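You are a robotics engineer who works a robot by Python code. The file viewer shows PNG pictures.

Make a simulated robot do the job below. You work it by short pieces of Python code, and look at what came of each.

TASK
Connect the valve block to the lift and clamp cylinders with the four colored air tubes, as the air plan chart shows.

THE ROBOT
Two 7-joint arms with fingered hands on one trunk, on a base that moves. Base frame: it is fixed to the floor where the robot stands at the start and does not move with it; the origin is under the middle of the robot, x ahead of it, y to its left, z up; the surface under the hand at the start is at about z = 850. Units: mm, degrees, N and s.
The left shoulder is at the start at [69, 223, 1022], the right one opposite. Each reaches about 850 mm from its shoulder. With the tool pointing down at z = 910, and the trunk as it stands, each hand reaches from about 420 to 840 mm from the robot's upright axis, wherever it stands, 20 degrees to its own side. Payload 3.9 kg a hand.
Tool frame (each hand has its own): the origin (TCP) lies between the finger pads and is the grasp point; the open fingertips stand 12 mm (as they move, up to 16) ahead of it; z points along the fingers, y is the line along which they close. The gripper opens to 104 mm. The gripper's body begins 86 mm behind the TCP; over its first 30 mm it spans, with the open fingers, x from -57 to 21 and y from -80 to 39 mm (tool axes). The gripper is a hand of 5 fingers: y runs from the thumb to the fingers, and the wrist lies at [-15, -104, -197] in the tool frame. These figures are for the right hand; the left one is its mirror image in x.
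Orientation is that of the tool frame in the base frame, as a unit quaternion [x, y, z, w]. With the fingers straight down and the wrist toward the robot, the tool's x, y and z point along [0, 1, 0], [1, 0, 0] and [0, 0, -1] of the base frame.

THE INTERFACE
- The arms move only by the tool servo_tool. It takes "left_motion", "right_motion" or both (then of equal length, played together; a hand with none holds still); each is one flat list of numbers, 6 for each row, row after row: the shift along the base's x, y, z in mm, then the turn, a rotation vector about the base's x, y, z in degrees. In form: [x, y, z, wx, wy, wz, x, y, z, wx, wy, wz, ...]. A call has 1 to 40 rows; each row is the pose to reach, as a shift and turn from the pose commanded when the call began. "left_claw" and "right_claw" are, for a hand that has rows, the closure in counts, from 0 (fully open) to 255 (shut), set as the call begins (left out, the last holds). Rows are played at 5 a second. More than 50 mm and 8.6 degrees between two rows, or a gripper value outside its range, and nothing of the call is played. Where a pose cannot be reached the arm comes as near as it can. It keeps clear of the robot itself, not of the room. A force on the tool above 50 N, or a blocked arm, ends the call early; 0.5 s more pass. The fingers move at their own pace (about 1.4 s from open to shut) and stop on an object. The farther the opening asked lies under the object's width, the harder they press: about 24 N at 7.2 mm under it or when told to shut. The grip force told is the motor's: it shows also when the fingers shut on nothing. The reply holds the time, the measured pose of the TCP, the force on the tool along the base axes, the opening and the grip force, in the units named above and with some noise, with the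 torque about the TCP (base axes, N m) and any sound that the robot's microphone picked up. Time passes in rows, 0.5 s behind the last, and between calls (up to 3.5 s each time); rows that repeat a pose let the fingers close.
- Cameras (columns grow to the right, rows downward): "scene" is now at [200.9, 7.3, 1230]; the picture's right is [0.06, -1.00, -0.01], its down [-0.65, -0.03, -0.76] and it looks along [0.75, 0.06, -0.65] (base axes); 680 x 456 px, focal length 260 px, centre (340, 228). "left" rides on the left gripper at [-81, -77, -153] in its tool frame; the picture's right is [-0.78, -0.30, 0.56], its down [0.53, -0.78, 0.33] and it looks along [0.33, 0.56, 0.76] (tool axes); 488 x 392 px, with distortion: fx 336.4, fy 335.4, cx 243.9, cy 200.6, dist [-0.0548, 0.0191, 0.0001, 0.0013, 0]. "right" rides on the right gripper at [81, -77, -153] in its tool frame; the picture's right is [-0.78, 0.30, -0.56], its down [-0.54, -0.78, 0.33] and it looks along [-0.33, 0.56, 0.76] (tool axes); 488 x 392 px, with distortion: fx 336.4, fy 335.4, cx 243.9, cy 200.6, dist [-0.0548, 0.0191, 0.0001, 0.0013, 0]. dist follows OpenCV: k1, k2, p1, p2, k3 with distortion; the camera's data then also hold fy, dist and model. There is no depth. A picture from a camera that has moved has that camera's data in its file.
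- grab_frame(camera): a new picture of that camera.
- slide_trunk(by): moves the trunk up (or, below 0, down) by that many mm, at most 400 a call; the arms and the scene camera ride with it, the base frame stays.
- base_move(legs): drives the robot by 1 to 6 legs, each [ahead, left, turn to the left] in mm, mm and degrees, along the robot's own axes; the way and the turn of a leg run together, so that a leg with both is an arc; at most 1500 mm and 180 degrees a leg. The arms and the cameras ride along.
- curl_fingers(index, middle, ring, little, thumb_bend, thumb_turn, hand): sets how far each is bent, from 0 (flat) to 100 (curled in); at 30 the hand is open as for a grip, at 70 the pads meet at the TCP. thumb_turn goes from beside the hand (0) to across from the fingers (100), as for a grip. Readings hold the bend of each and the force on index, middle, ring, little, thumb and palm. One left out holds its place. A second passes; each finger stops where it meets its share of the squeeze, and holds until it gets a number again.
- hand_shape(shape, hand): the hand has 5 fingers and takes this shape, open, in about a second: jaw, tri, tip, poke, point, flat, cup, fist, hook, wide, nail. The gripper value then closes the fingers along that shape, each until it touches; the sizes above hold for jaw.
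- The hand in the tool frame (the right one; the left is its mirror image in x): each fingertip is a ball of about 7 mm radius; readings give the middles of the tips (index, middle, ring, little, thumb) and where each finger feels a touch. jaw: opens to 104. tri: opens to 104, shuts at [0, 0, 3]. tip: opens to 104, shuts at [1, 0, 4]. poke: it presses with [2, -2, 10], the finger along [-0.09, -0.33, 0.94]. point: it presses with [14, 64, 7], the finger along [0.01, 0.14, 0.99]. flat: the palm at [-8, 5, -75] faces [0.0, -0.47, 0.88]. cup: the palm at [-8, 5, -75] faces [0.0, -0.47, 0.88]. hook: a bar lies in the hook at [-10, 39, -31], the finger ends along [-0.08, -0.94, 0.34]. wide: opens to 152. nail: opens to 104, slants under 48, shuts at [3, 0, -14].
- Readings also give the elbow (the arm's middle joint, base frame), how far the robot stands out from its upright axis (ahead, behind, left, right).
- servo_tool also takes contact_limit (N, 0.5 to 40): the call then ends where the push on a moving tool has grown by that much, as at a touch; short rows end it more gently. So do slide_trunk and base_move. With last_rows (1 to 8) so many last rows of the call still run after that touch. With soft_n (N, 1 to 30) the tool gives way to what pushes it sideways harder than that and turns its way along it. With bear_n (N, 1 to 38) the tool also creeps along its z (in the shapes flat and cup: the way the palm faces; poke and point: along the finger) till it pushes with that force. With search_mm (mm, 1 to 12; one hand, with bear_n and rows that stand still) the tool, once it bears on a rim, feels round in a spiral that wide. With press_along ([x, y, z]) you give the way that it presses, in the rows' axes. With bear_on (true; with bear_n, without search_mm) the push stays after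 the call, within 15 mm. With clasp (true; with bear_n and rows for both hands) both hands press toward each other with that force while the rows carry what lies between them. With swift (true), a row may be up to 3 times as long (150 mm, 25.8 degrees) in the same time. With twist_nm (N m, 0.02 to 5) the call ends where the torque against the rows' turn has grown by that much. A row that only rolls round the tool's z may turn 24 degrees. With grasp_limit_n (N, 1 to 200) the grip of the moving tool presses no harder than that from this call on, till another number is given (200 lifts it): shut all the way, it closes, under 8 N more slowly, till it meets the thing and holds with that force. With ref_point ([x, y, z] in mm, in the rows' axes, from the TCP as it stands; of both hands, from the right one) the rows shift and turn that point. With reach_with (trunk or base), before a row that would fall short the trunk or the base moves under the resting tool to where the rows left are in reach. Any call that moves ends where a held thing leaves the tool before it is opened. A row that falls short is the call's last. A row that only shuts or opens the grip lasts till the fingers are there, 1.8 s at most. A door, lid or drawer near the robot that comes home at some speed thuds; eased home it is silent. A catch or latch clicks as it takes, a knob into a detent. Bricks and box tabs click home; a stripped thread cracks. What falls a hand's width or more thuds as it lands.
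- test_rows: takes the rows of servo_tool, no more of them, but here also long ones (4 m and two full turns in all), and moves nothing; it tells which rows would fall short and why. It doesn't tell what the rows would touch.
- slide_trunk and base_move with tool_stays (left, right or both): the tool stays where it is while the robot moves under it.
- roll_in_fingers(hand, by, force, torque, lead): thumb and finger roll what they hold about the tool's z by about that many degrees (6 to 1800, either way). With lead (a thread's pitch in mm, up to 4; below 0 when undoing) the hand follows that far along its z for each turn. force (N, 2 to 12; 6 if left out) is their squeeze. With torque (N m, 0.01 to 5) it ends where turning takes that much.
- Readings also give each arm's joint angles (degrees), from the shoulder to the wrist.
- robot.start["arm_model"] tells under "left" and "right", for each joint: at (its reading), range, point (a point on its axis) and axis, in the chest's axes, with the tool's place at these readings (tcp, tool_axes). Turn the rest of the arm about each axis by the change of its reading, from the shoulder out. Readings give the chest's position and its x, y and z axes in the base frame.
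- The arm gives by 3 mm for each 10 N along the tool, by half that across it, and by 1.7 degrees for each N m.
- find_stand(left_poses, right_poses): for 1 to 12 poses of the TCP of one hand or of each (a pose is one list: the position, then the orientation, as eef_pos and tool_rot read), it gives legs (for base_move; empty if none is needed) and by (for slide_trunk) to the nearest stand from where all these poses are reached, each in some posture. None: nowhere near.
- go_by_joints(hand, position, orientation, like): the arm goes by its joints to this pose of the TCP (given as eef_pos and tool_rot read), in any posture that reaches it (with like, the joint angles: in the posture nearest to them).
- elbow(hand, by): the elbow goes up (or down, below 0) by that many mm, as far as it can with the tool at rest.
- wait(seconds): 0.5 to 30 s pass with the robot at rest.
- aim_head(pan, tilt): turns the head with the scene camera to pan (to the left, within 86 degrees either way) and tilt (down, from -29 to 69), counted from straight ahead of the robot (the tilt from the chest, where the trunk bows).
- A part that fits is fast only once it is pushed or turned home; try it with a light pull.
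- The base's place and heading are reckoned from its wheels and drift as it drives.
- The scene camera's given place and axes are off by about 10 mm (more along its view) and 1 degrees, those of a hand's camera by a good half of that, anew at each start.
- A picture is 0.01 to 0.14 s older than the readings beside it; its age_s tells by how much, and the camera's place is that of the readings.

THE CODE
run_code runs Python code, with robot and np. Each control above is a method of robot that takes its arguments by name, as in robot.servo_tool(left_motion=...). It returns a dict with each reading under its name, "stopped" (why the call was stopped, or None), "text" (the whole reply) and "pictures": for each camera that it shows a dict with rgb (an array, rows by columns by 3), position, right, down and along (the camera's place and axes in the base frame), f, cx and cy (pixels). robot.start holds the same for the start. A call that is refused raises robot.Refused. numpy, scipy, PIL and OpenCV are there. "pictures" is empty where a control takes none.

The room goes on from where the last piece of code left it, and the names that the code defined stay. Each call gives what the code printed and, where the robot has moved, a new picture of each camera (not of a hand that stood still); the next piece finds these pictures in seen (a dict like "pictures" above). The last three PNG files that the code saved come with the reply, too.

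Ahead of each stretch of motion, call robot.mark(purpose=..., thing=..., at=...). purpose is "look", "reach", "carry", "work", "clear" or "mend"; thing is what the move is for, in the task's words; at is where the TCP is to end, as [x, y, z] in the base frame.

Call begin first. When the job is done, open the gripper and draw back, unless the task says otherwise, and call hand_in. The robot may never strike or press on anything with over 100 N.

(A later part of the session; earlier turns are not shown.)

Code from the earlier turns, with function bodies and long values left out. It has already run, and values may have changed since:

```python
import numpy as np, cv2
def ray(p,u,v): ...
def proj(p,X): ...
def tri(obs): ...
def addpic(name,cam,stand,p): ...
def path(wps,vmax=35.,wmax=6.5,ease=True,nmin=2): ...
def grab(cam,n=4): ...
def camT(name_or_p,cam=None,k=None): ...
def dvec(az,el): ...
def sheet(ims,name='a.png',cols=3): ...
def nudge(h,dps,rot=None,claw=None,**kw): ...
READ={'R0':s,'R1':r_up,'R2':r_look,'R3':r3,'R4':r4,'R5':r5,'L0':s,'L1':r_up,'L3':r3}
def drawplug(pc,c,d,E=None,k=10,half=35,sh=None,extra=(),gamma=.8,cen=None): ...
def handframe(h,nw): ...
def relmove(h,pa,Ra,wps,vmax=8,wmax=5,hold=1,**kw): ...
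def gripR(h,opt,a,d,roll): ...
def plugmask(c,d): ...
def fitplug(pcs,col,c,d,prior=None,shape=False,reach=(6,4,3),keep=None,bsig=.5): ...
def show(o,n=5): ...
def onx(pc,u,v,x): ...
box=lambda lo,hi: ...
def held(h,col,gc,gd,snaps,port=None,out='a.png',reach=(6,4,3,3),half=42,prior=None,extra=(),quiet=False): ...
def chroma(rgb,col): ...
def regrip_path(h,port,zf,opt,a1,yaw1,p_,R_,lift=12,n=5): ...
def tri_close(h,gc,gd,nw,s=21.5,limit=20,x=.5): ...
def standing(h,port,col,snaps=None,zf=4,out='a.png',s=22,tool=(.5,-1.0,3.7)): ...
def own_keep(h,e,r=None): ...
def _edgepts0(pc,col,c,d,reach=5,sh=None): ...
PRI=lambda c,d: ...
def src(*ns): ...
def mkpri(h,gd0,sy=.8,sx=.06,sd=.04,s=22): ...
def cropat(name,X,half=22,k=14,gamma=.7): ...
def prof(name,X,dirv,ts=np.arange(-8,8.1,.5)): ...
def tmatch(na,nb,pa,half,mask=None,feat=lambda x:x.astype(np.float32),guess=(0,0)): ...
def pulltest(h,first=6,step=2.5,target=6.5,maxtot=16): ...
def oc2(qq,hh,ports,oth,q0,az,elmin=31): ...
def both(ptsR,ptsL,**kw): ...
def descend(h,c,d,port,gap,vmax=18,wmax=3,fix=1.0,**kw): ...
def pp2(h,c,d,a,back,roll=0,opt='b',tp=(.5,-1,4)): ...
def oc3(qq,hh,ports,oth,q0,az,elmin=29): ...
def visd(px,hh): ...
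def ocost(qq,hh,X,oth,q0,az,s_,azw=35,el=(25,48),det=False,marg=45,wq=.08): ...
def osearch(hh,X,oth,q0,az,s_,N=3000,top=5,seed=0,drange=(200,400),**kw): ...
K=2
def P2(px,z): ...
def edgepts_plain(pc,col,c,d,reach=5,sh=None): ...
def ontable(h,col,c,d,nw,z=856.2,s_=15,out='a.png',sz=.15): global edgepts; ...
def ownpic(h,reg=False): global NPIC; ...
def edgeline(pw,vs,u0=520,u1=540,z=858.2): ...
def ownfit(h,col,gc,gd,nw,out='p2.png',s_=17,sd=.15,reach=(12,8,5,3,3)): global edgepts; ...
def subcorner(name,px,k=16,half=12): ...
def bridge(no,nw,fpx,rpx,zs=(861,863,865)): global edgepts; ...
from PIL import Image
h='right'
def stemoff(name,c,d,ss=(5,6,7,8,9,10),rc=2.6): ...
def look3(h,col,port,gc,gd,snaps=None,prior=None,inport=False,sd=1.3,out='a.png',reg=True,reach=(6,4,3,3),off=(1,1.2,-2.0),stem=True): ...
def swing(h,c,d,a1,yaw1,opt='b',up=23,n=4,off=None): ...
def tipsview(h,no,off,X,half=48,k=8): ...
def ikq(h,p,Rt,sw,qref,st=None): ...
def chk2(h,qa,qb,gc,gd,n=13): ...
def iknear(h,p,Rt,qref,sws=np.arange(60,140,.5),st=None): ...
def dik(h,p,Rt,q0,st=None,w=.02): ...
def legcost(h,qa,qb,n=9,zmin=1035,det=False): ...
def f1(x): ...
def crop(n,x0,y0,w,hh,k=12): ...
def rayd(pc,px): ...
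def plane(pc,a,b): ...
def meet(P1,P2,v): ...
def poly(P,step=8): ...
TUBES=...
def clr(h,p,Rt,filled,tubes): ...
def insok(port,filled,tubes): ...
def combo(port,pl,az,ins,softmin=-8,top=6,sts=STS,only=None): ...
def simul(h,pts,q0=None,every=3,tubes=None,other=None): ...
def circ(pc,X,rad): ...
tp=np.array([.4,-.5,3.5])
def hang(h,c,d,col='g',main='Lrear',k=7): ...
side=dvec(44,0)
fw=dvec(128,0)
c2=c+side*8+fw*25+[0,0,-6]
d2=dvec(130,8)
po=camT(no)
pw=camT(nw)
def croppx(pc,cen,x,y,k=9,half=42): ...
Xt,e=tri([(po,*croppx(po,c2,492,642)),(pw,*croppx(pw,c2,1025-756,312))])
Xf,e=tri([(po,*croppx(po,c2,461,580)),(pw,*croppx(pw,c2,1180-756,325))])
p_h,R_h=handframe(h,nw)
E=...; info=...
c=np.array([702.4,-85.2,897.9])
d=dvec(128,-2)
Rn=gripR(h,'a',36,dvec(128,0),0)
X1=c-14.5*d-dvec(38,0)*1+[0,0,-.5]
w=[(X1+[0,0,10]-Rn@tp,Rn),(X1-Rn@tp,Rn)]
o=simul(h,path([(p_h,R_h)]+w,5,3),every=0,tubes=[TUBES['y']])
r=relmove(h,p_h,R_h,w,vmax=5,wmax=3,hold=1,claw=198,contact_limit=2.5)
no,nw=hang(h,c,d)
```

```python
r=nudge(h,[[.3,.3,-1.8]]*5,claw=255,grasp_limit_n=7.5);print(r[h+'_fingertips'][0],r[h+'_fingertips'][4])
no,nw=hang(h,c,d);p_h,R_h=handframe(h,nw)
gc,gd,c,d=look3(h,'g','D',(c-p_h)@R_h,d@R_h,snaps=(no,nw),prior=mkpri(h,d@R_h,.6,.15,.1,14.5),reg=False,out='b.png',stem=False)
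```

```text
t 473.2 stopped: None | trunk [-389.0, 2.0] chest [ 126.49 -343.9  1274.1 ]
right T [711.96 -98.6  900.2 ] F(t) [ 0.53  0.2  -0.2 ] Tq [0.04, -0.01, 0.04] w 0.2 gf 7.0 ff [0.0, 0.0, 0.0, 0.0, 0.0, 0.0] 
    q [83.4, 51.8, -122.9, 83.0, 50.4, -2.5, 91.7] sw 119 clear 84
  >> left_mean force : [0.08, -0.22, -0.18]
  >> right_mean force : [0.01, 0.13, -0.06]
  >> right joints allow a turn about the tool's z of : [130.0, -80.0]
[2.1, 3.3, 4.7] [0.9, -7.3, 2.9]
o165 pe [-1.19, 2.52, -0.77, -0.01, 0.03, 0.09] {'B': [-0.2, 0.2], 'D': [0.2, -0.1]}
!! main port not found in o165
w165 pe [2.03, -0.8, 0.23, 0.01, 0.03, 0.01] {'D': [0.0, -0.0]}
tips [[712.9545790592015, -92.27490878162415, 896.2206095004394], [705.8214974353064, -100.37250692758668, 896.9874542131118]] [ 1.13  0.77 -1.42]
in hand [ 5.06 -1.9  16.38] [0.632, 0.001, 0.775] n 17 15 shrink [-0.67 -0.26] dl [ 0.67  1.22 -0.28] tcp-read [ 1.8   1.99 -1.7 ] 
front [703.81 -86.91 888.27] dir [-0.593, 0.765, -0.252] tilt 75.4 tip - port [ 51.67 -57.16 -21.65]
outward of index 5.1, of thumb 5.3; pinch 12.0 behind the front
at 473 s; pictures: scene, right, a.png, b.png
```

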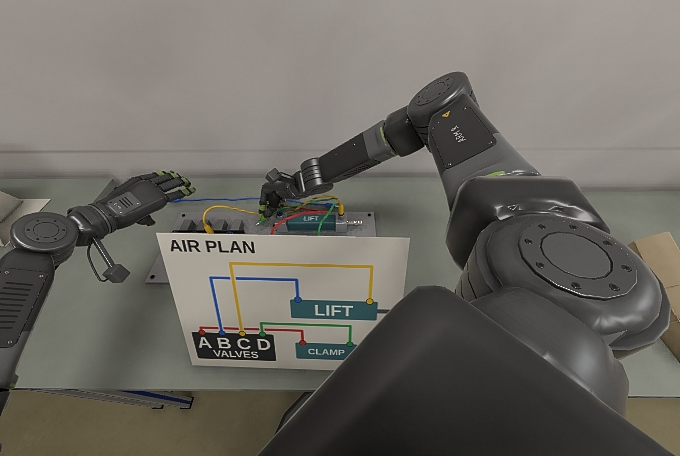

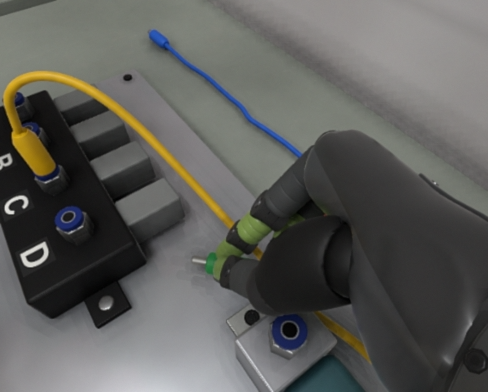

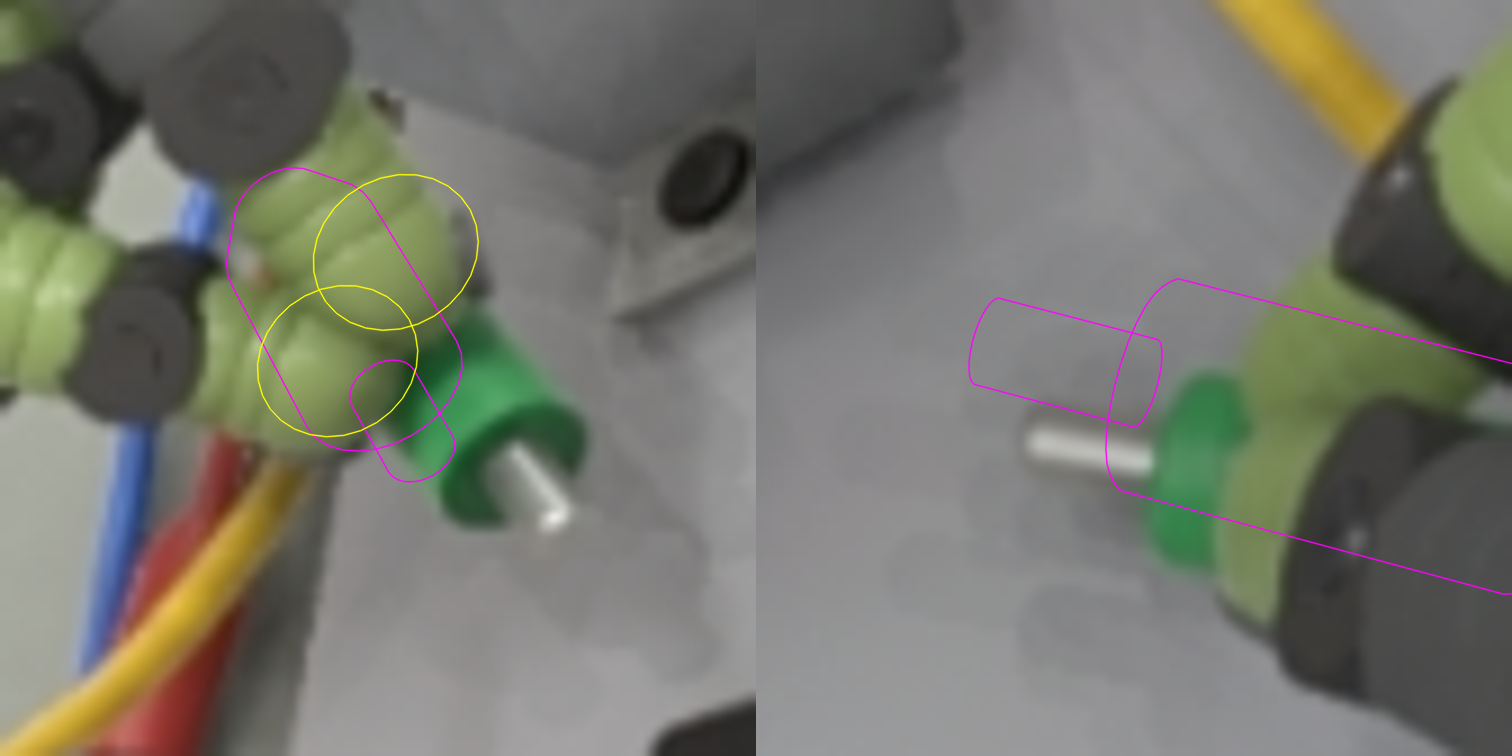

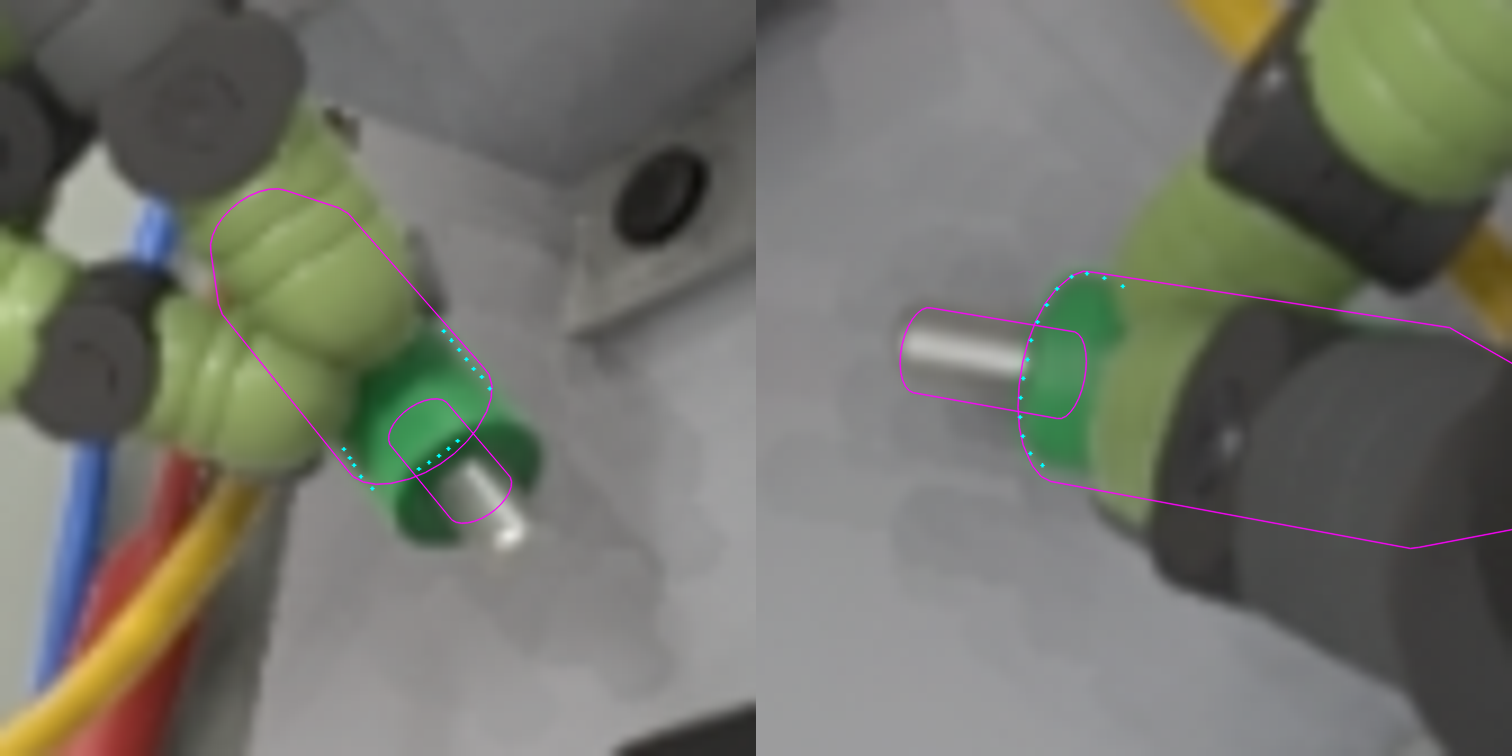

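```python
r=nudge(h,[[-1.2,-1,-.5],[-2,-1.6,-1],[-2,-1.6,-1],[-2,-1.6,-1]],claw=200)
c=np.array([702.4,-85.2,897.9]);d=dvec(128,-2);no,nw=hang(h,c,d)
```

```text
t 474.5 stopped: None | trunk [-389.0, 2.0] chest [ 126.49 -343.9  1274.1 ]
right T [ 708.68 -100.52  899.  ] F(t) [ 0.56 -0.47 -0.3 ] Tq [-0.02, 0.01, 0.01] w 21.1 gf 0.1 ff [0.1, 0.0, 0.1, 0.1, 0.1, 0.0] 
    q [82.3, 52.3, -121.2, 83.6, 49.7, -3.2, 91.4] sw 117 clear 83
  >> left_mean force : [-0.08, 0.1, 0.08]
  >> right_mean force : [-0.2, 0.03, 0.05]
  >> right joints allow a turn about the tool's z of : [130.0, -80.0]
o166 pe [-1.12, 2.59, -0.71, -0.01, 0.03, 0.09] {'B': [-0.2, 0.2], 'D': [0.2, -0.1]}
!! main port not found in o166
w166 pe [1.66, -0.83, 0.2, 0.01, 0.03, 0.01] {'D': [0.0, -0.0]}
tips [[723.2282003473746, -87.82568075597692, 895.680900382851], [693.9937410967786, -110.50299400404866, 896.2604313777741]] [ 1.9   0.63 -0.5 ]
at 475 s; pictures: scene, right, a.png
```

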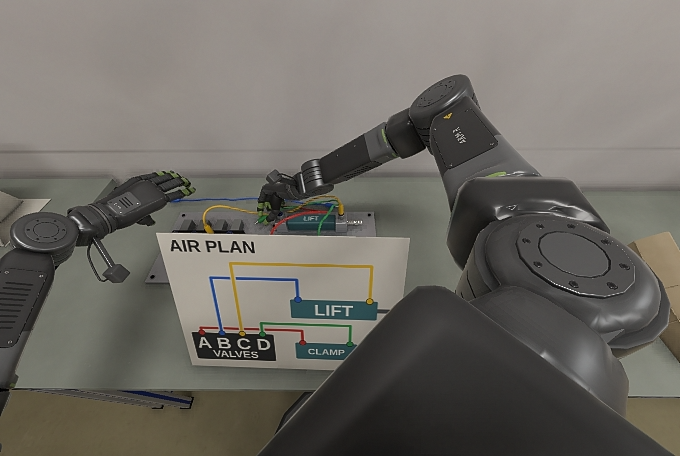

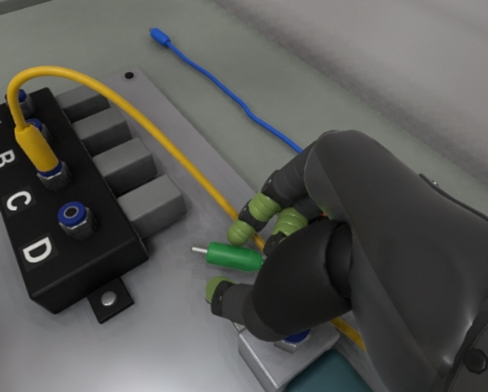

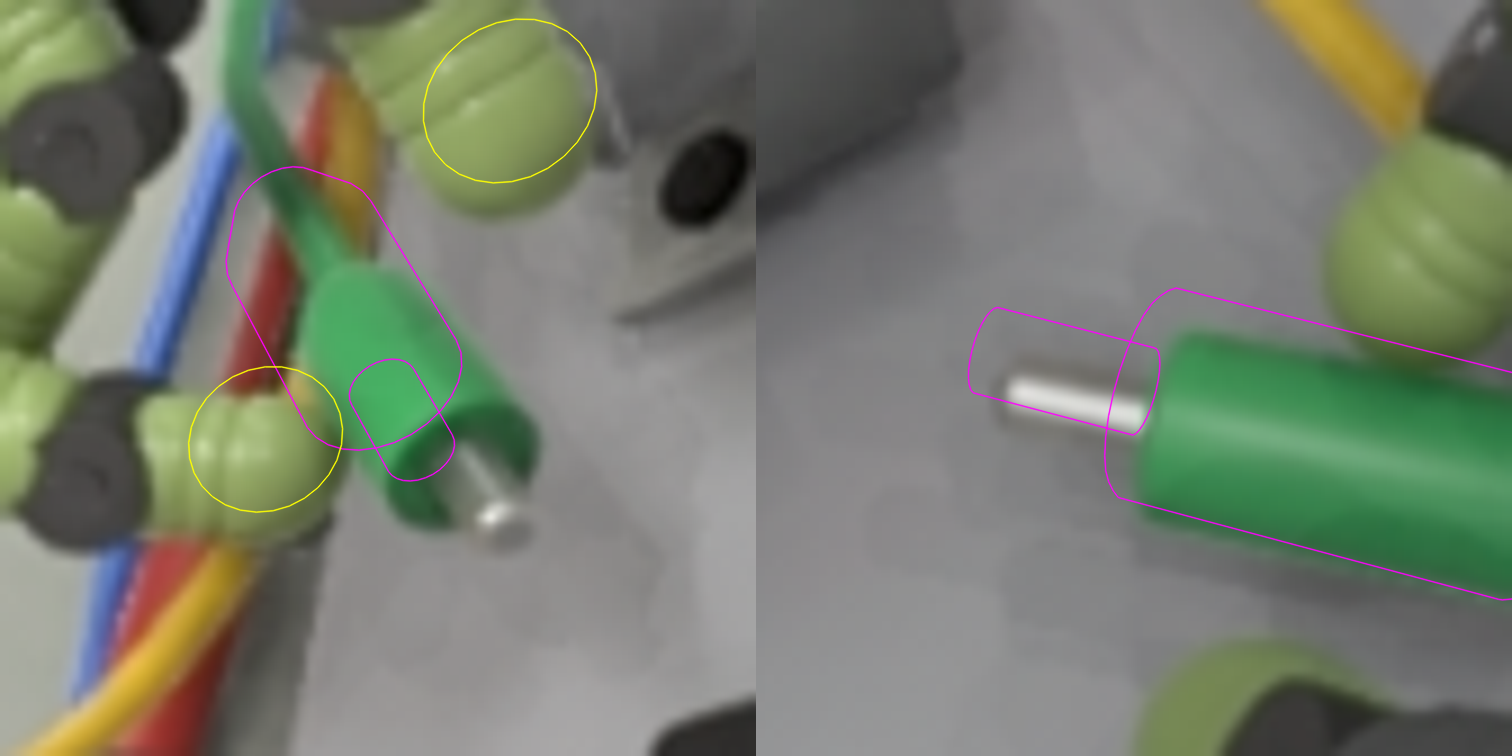

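```python
po=camT(no);pw=camT(nw)
Xt,e=tri([(po,*croppx(po,c,500,525)),(pw,*croppx(pw,c,1005-756,390))]);print('tip',Xt,e)
Xf,e=tri([(po,*croppx(po,c,463,467)),(pw,*croppx(pw,c,1167-756,425))]);print('front',Xf,e)
im=(255*(po['rgb']/255.)**.7).astype(np.uint8);Image.fromarray(im[0:170,310:488]).resize((1068,1020),Image.LANCZOS).save('a.png')
im=(255*(pw['rgb']/255.)**.7).astype(np.uint8);Image.fromarray(im[170:392,150:400]).resize((1125,999),Image.LANCZOS).save('b.png')
ps=grab('scene',12);addpic('s166','scene',K,ps);im=(255*(ps['rgb']/255.)**.75).astype(np.uint8);Image.fromarray(im[180:240,235:355]).resize((1440,720),Image.LANCZOS).save('c.png')
```

```text
tip [697.11 -73.7  886.79] [0.4, 0.4]
front [704.98 -82.13 886.06] [0.3, 0.3]
at 475 s; pictures: a.png, b.png, c.png
```

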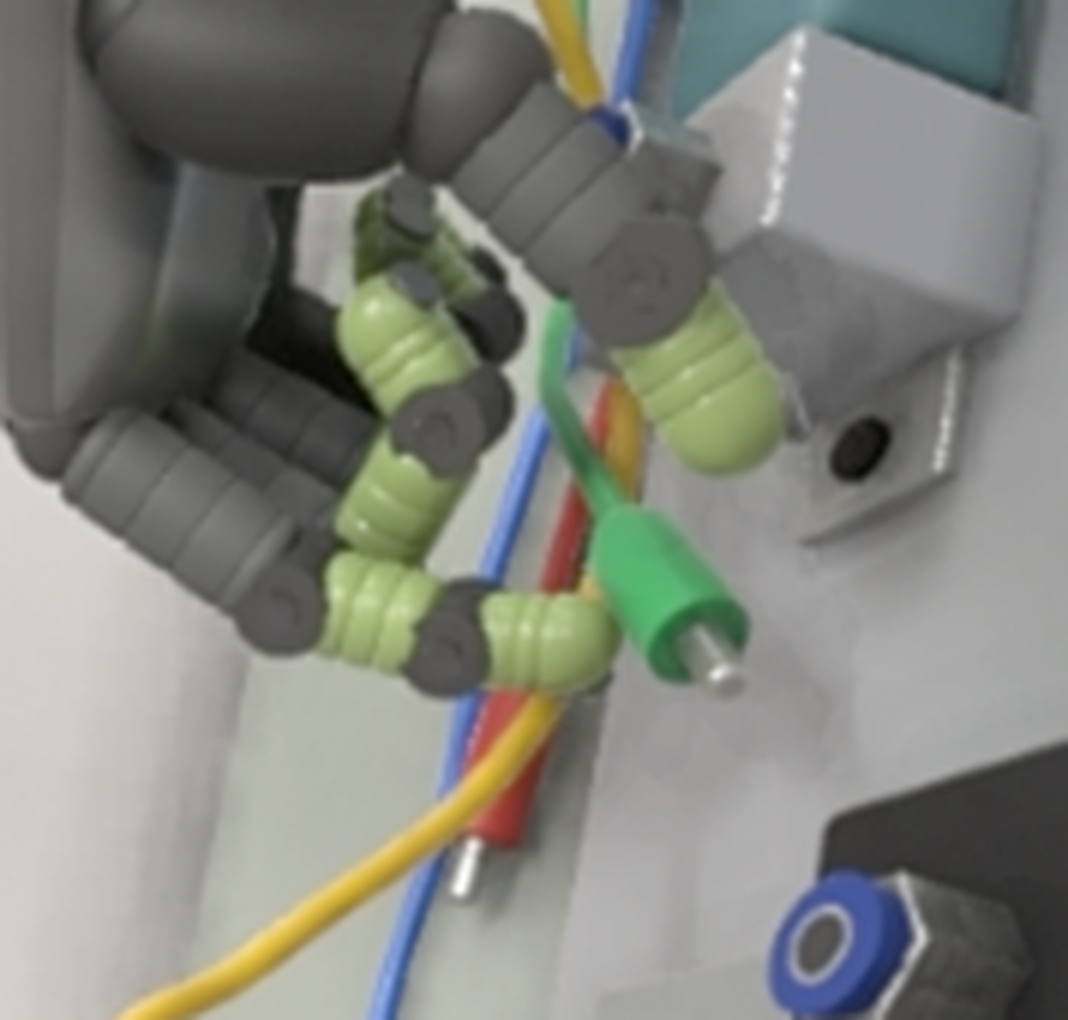

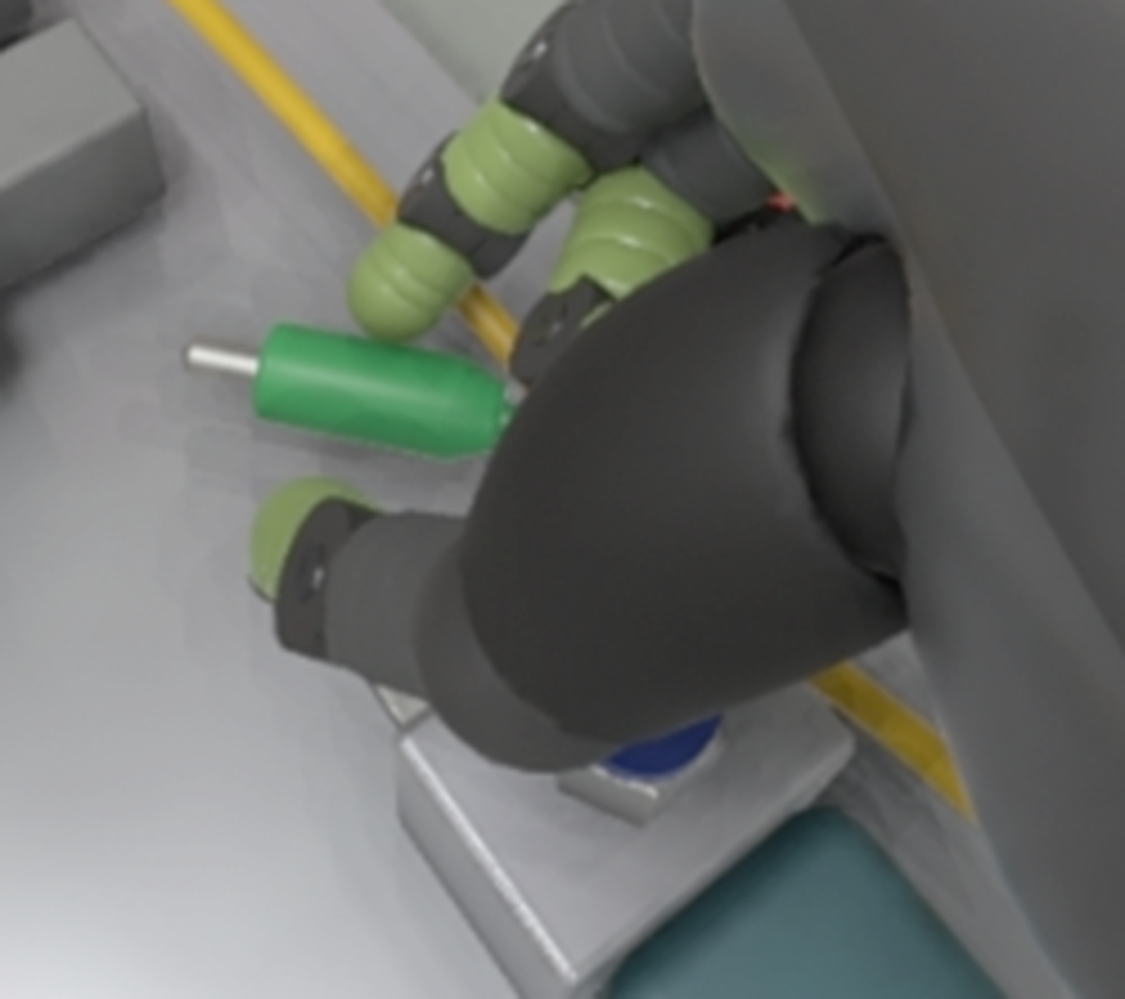

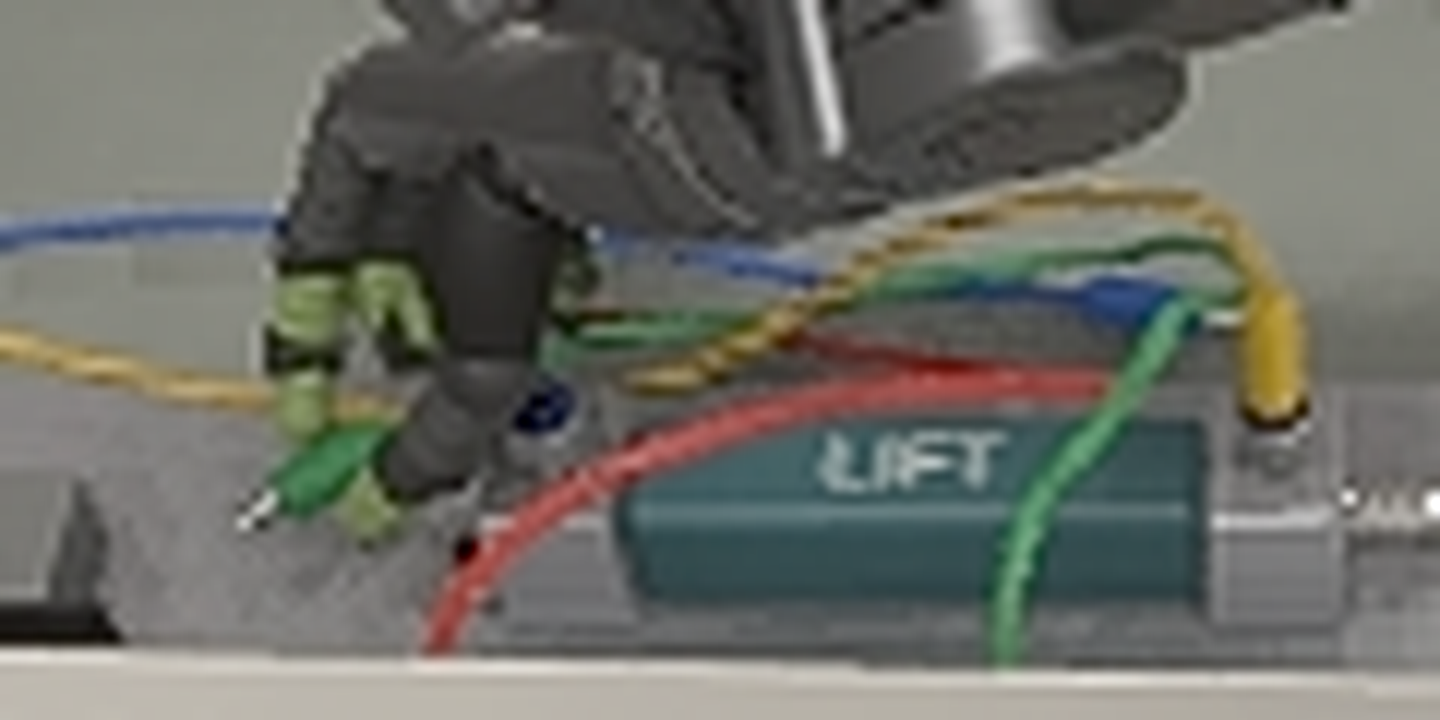

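```python
p_h,R_h=handframe(h,nw);c=Xf.copy();d=dvec(131,0);pin=p_h+R_h@tp;Rn=gripR(h,'a',28,dvec(131,0),0);X1=c-12.5*d;print(pin,X1)
w=[(np.r_[X1[:2],pin[2]-.5]-R_h@tp,R_h),(X1+[0,0,1]-Rn@tp,Rn)];o=simul(h,path([(p_h,R_h)]+w,4,2.5),every=0,tubes=[TUBES['y']]);print(o[-1])
r=relmove(h,p_h,R_h,w,vmax=4,wmax=2.5,hold=1,contact_limit=2)
no,nw=hang(h,c,d)
```

```text
[708.72 -98.32 895.91] [713.18 -91.56 886.06]
rows 8 min [ 83.93 147.45   0.38  -5.49 137.65] limit margin [ 81.19  69.1   16.17  61.68 112.4  109.75  79.48]
[ 714.87  -92.74  889.96   88.81   46.1  -130.83   80.93   51.05   -5.25   90.76  124.35   89.42  147.45    0.38   -2.21  137.65]
t 476.5 stopped: None | trunk [-389.0, 2.0] chest [ 126.44 -343.77 1274.1 ]
right T [714.36 -92.77 889.2 ] F(t) [ 0.31 -0.03  0.  ] Tq [0.01, 0.01, -0.01] w 23.5 gf 0.1 ff [0.0, 0.1, 0.1, 0.0, 0.0, 0.1] 
    q [87.8, 47.0, -129.1, 81.6, 50.5, -5.9, 90.0] sw 123 clear 88
  >> right joints allow a turn about the tool's z of : [130.0, -80.0]
o167 pe [-1.21, 2.61, -0.81, -0.01, 0.03, 0.09] {'B': [-0.2, 0.2], 'D': [0.2, -0.1]}
!! main port not found in o167
w167 pe [1.94, -1.09, 0.22, 0.01, 0.03, 0.01] {'D': [0.0, -0.0]}
tips [[728.0629833036031, -79.5078132957172, 886.5693601081948], [700.0607350605356, -104.60762916323587, 887.2426629748766]] [ 1.42 -0.05  0.59]
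at 477 s; pictures: scene, right, a.png
```

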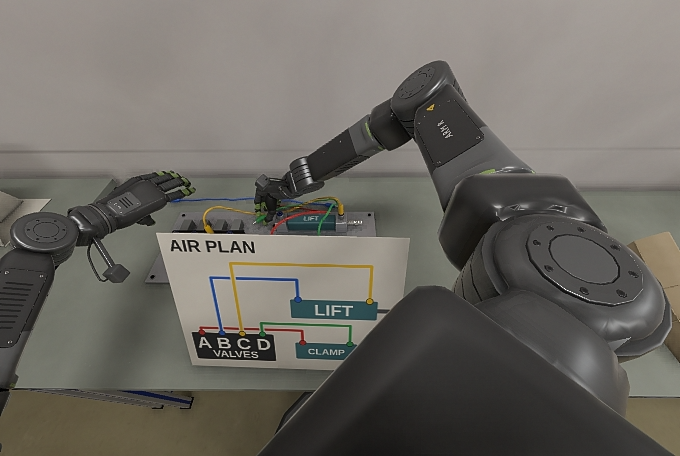

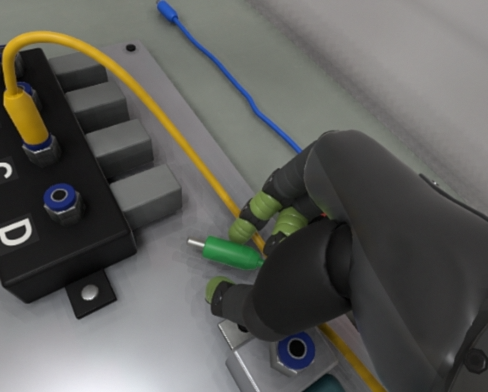

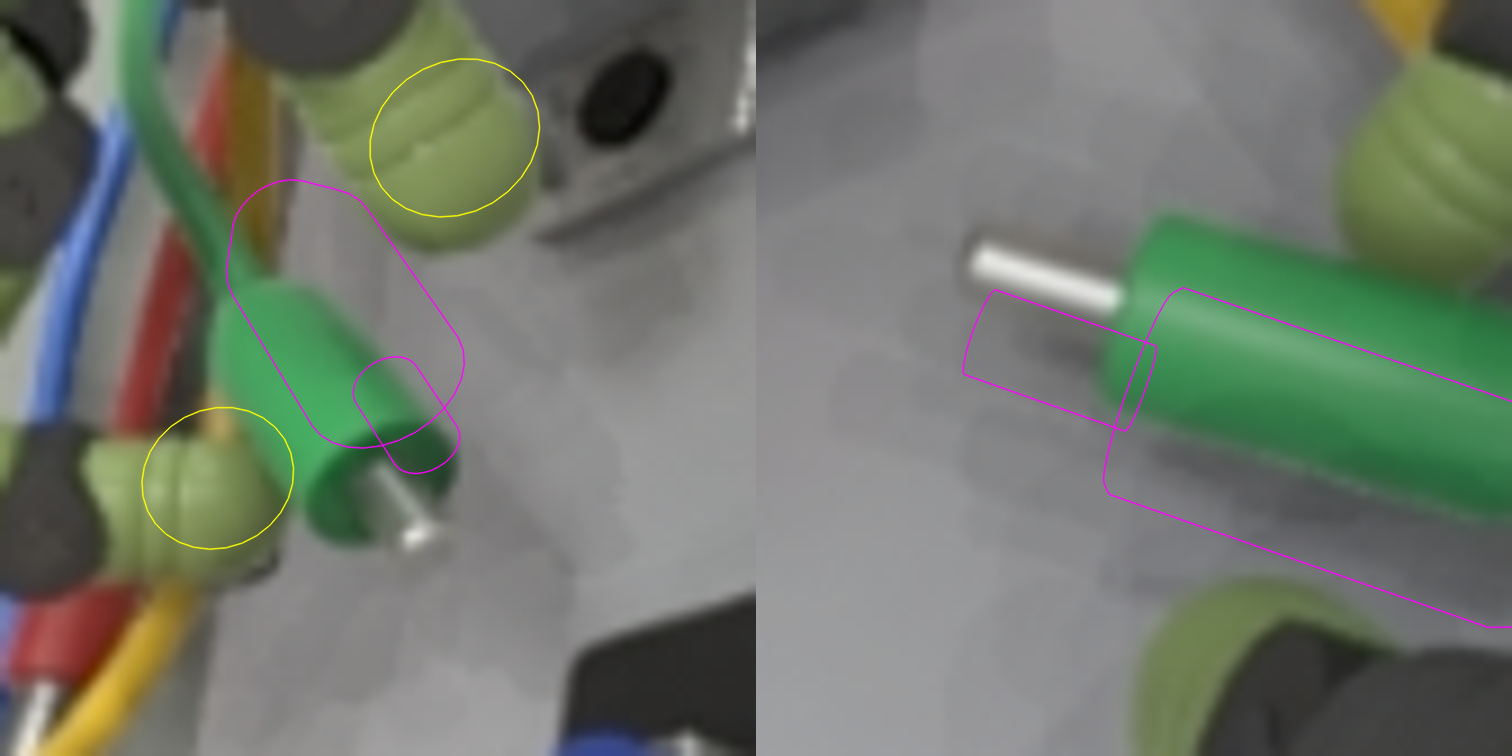

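```python
fw=dvec(131,0)
r=nudge(h,[fw*3+[0,0,-.5],fw*6+[0,0,-2],fw*7+[0,0,-4],fw*7+[0,0,-4]],contact_limit=2)
no,nw=hang(h,c,d)
```

```text
t 477.6 stopped: None | trunk [-389.0, 2.0] chest [ 126.53 -343.81 1274.1 ]
right T [708.43 -87.91 887.1 ] F(t) [-0.21 -0.46  1.  ] Tq [0.01, 0.02, -0.01] w 23.6 gf 0.1 ff [0.0, 0.1, 0.1, 0.0, 0.0, 0.1] 
    q [85.9, 46.8, -126.5, 81.7, 49.3, -7.4, 90.2] sw 121 clear 83
  >> right joints allow a turn about the tool's z of : [130.0, -80.0]
o168 pe [-1.17, 2.55, -0.8, -0.01, 0.03, 0.09] {'B': [-0.2, 0.2], 'D': [0.2, -0.1]}
!! main port not found in o168
w168 pe [1.44, -0.42, 0.17, 0.01, 0.02, 0.0] {'D': [0.0, -0.0]}
tips [[722.7393380063475, -74.3960691742451, 883.6877400677349], [694.7097783974217, -99.46541980106329, 884.3596383333485]] [ 2.02  0.21 -0.19]
at 478 s; pictures: scene, right, a.png
```

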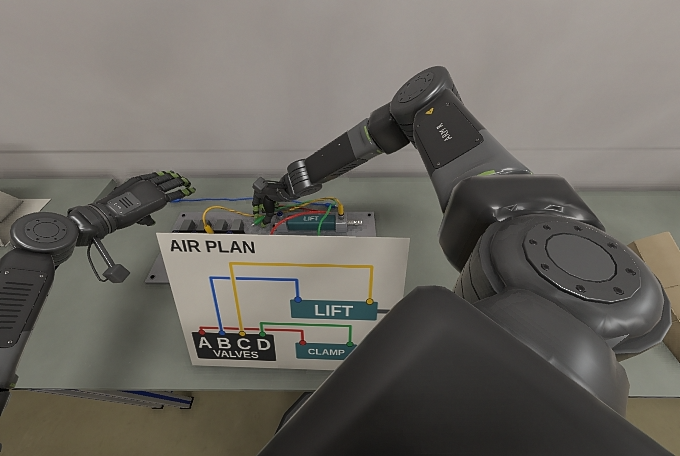

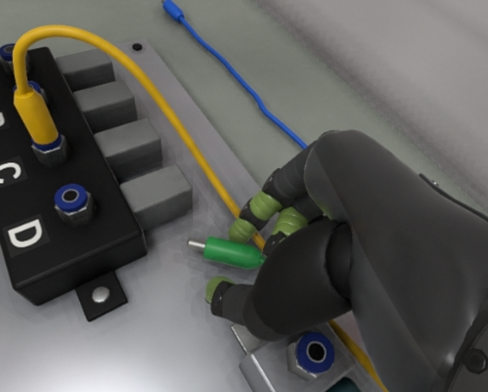

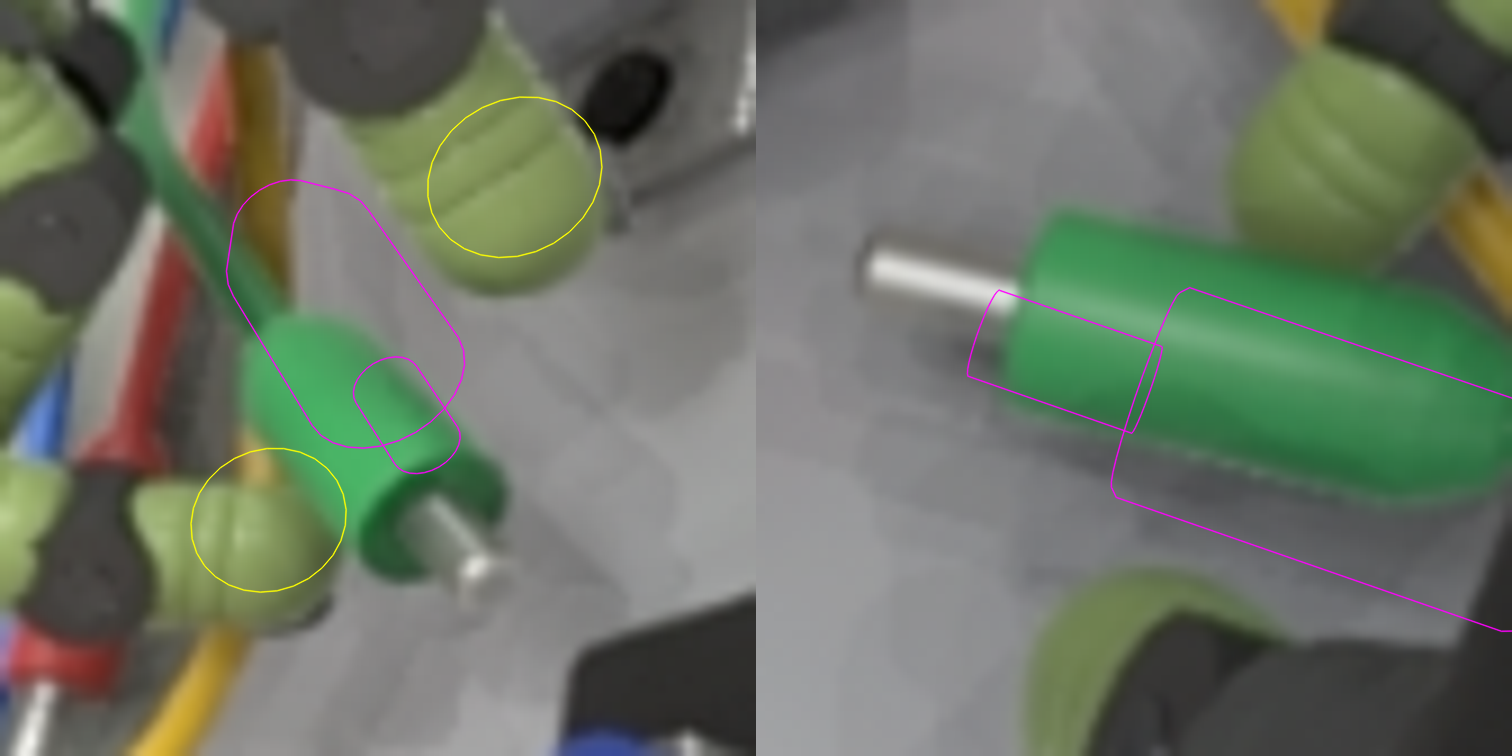

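```python
p_h,R_h=handframe(h,nw);pin=p_h+R_h@tp;Rn=gripR(h,'a',11,dvec(131,0),0);X1=pin+dvec(41,0)*2
w=[(X1-Rn@tp,Rn)];o=simul(h,path([(p_h,R_h)]+w,4,3.5),every=0,tubes=[TUBES['y']]);print(o[-1])
r=relmove(h,p_h,R_h,w,vmax=4,wmax=3.5,hold=2)
c=pin+13*dvec(131,0);no,nw=hang(h,c,d)
```

```text
rows 7 min [ 85.29 117.09   2.77  -8.33  97.14] limit margin [ 79.34  64.1   18.29  59.11 114.09  88.61  82.  ]
[ 711.34  -85.67  887.37   90.66   41.1  -128.71   84.89   45.88  -26.39   89.85  121.26   91.93  117.09   15.68   -8.33   97.14]
t 480.0 stopped: None | trunk [-389.0, 2.0] chest [ 126.53 -342.83 1271.1 ]
right T [709.58 -85.36 886.6 ] F(t) [ 0.53 -1.01 -0.5 ] Tq [0.02, -0.02, 0.0] w 21.5 gf 0.1 ff [0.0, 0.1, 0.1, 0.0, 0.0, 0.0] 
    q [89.6, 42.3, -126.0, 86.2, 46.1, -28.5, 87.9] sw 119 clear 87
  >> left_mean force : [0.19, 0.1, -0.09]
  >> right_mean force : [0.31, -0.36, 0.36]
  >> right joints allow a turn about the tool's z of : [120.0, -100.0]
o169 pe [-1.24, 2.53, -0.77, -0.01, 0.03, 0.09] {'B': [-0.2, 0.2], 'D': [0.2, -0.1]}
!! main port not found in o169
w169 pe [-0.06, -1.35, 1.79, 0.04, -0.02, -0.15] {'D': [-0.0, 0.1], 'Lrear': [0.0, -0.2]}
tips [[724.7144926133261, -71.1437424693409, 879.9297365842035], [695.5482422447058, -96.2706984937239, 880.8602850158709]] [ 1.16  1.51 -3.  ]
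at 480 s; pictures: scene, right, a.png
```

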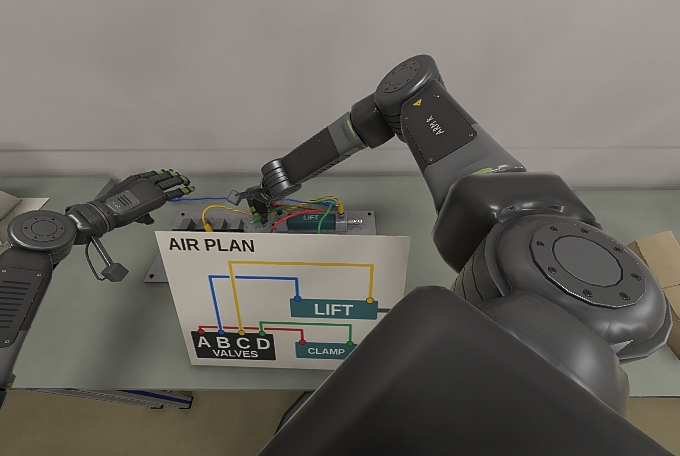

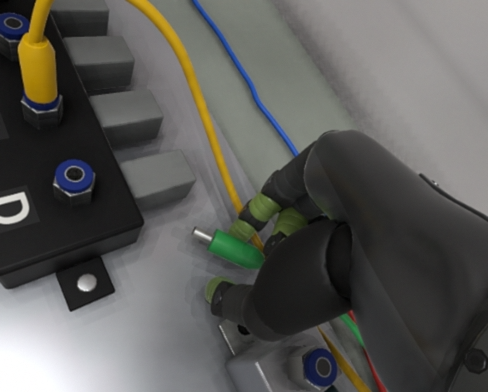

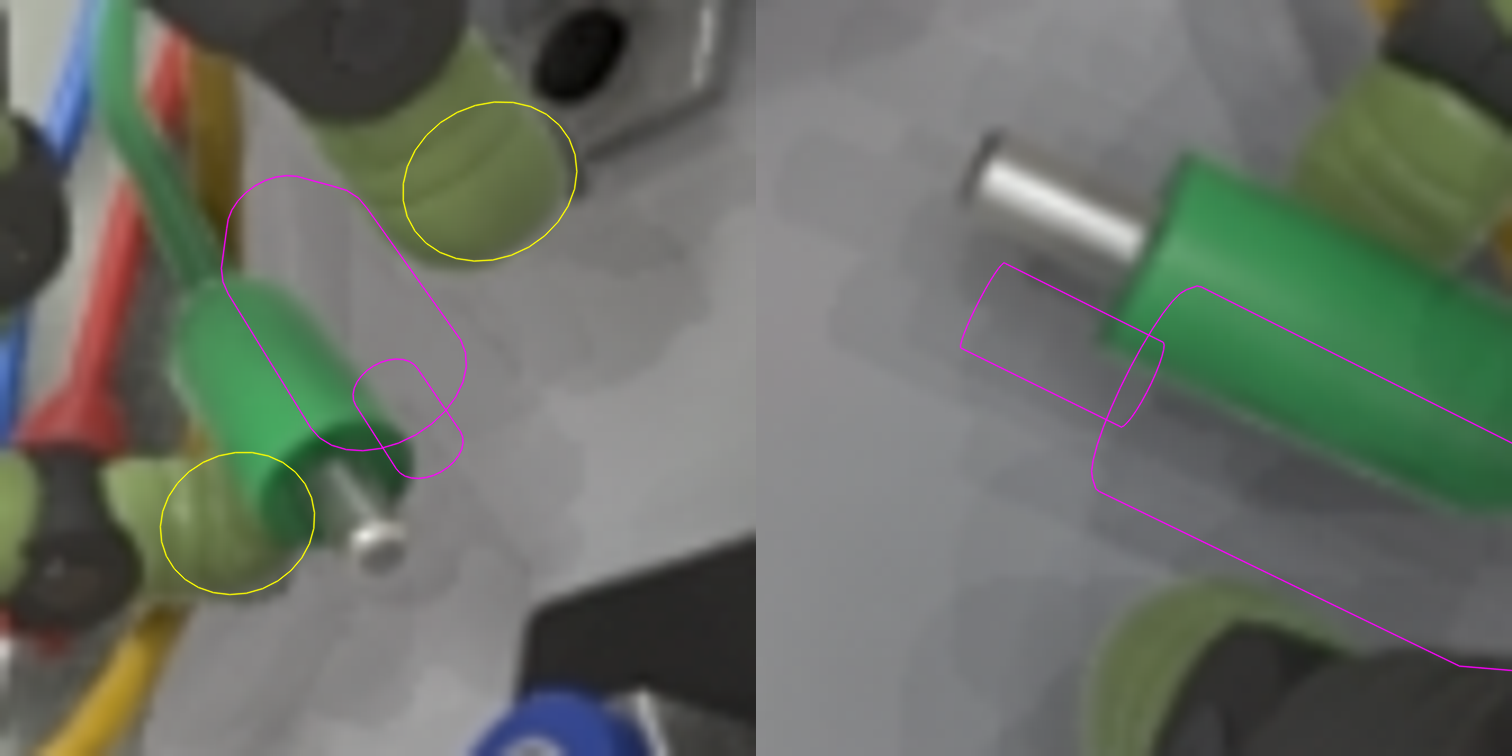

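```python
r=nudge(h,[dvec(41,0)*t+[0,0,-.5] for t in (1.5,3,3)],claw=221,grasp_limit_n=6);print(r[h+'_fingertips'][0],r[h+'_fingertips'][4])
no,nw=hang(h,c+dvec(41,0)*3,d)
```

```text
t 481.2 stopped: None | trunk [-385.0, 7.0] chest [ 127.19 -343.56 1268.5 ]
right T [711.54 -83.94 886.7 ] F(t) [-0.1  -0.94 -0.8 ] Tq [0.02, -0.02, 0.0] w 12.8 gf 2.9 ff [0.2, 0.1, 0.0, 0.1, 0.1, 0.0] 
    q [88.2, 42.9, -123.1, 85.7, 47.5, -29.5, 84.7] sw 116 clear 81
  >> right joints allow a turn about the tool's z of : [120.0, -20.0]
[2.3, 5.9, 1.7] [1.2, -9.9, 1.5]
o170 pe [-1.21, 2.6, -0.73, -0.01, 0.03, 0.09] {'B': [-0.2, 0.2], 'D': [0.2, -0.1]}
!! main port not found in o170
w170 no ports
tips [[715.0067047746713, -76.60778028489797, 884.0583720893859], [703.8078075065362, -87.80924318645361, 884.1022906825787]] [ 0.71  1.52 -1.38]
at 482 s; pictures: scene, right, a.png
```

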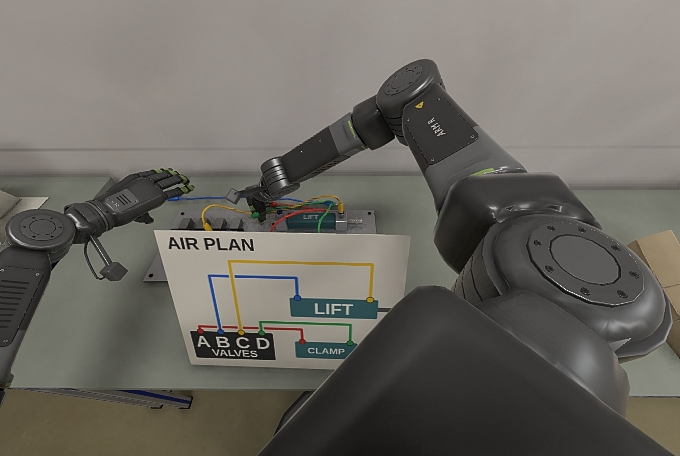

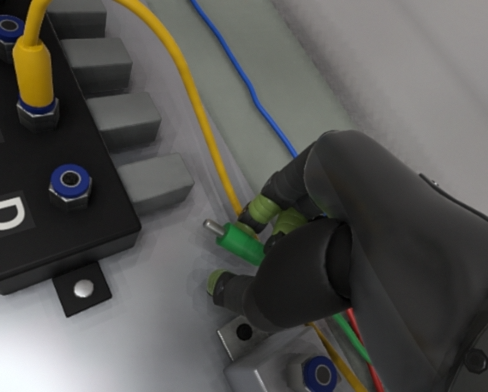

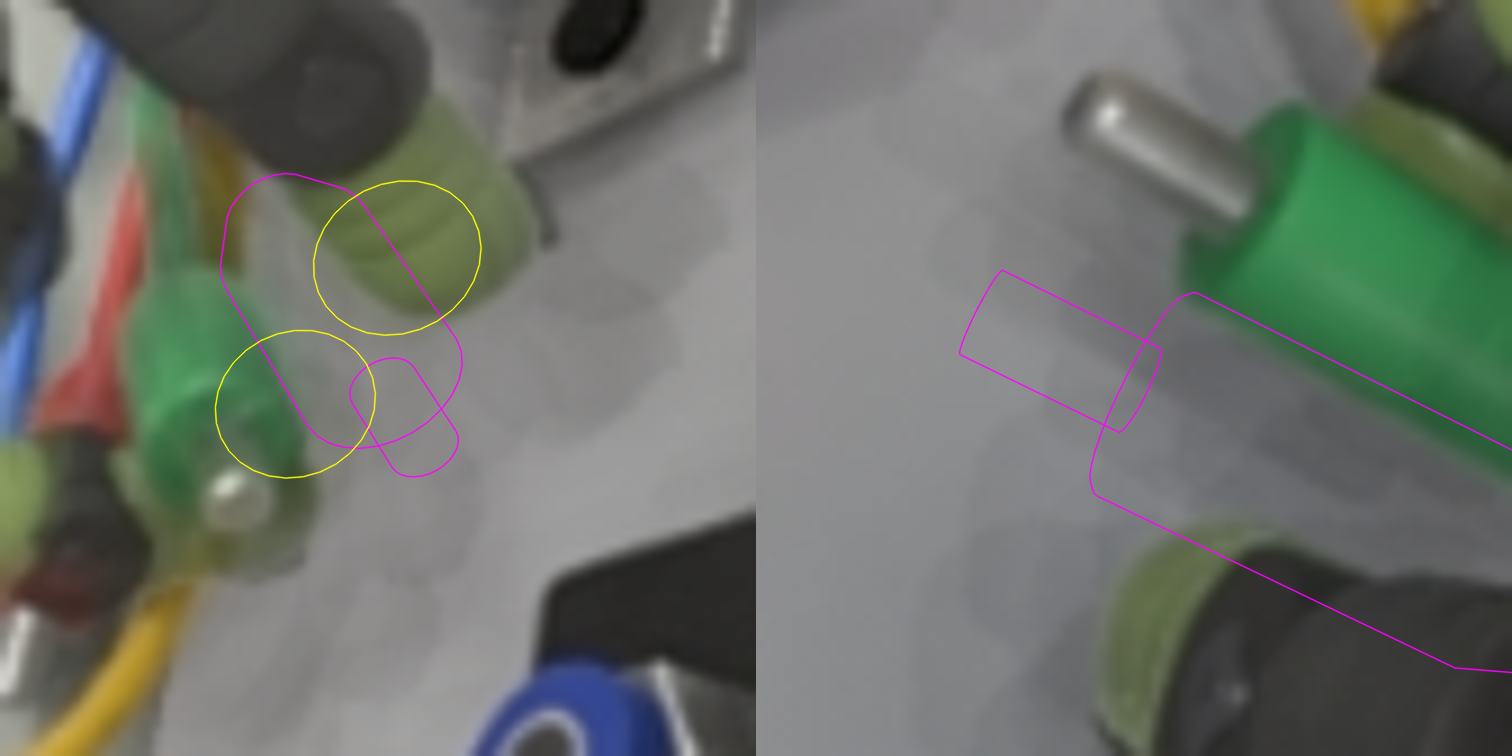

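```python
r=nudge(h,[dvec(41,0)*a+fw*b+[0,0,z_] for a,b,z_ in ((0,0,0),(.5,.5,2),(1,1.5,5),(1,2,8),(1,2,8),(1,2,8))],claw=203)
c=c+dvec(41,0)*3+[0,0,9];no,nw=hang(h,c,d);print(r[h+'_fingertips'],r[h+'_bend'])
```

```text
t 483.8 stopped: None | trunk [-385.0, 7.0] chest [ 127.15 -343.65 1268.5 ]
right T [710.73 -79.63 893.6 ] F(t) [-0.24 -0.77  0.  ] Tq [0.0, 0.02, -0.04] w 20.9 gf 0.1 ff [0.1, 0.0, 0.1, 0.0, 0.0, 0.0] 
    q [89.3, 42.9, -123.2, 86.1, 49.0, -30.1, 83.8] sw 116 clear 84
  >> left_mean force : [0.3, 0.48, -0.08]
  >> right_mean force : [0.61, -0.17, 0.32]
  >> right joints allow a turn about the tool's z of : [120.0, -20.0]
o171 pe [-1.2, 2.53, -0.83, -0.01, 0.03, 0.09] {'B': [-0.2, 0.2], 'D': [0.2, -0.1]}
!! main port not found in o171
w171 no ports
tips [[723.7376371699165, -68.27274146743711, 889.5813106130913], [697.441365882681, -90.75672808710827, 890.391534085079]] [ 0.16 -0.37 -0.16]
[[-0.3, 17.4, 3.8], [-8.9, -3.7, -47.0], [-25.8, -6.9, -54.6], [-35.7, -7.7, -61.5], [0.1, -17.2, 3.2]] [62.0, 93.0, 95.0, 96.0, 62.0, 100.0]
at 484 s; pictures: scene, right, a.png
```

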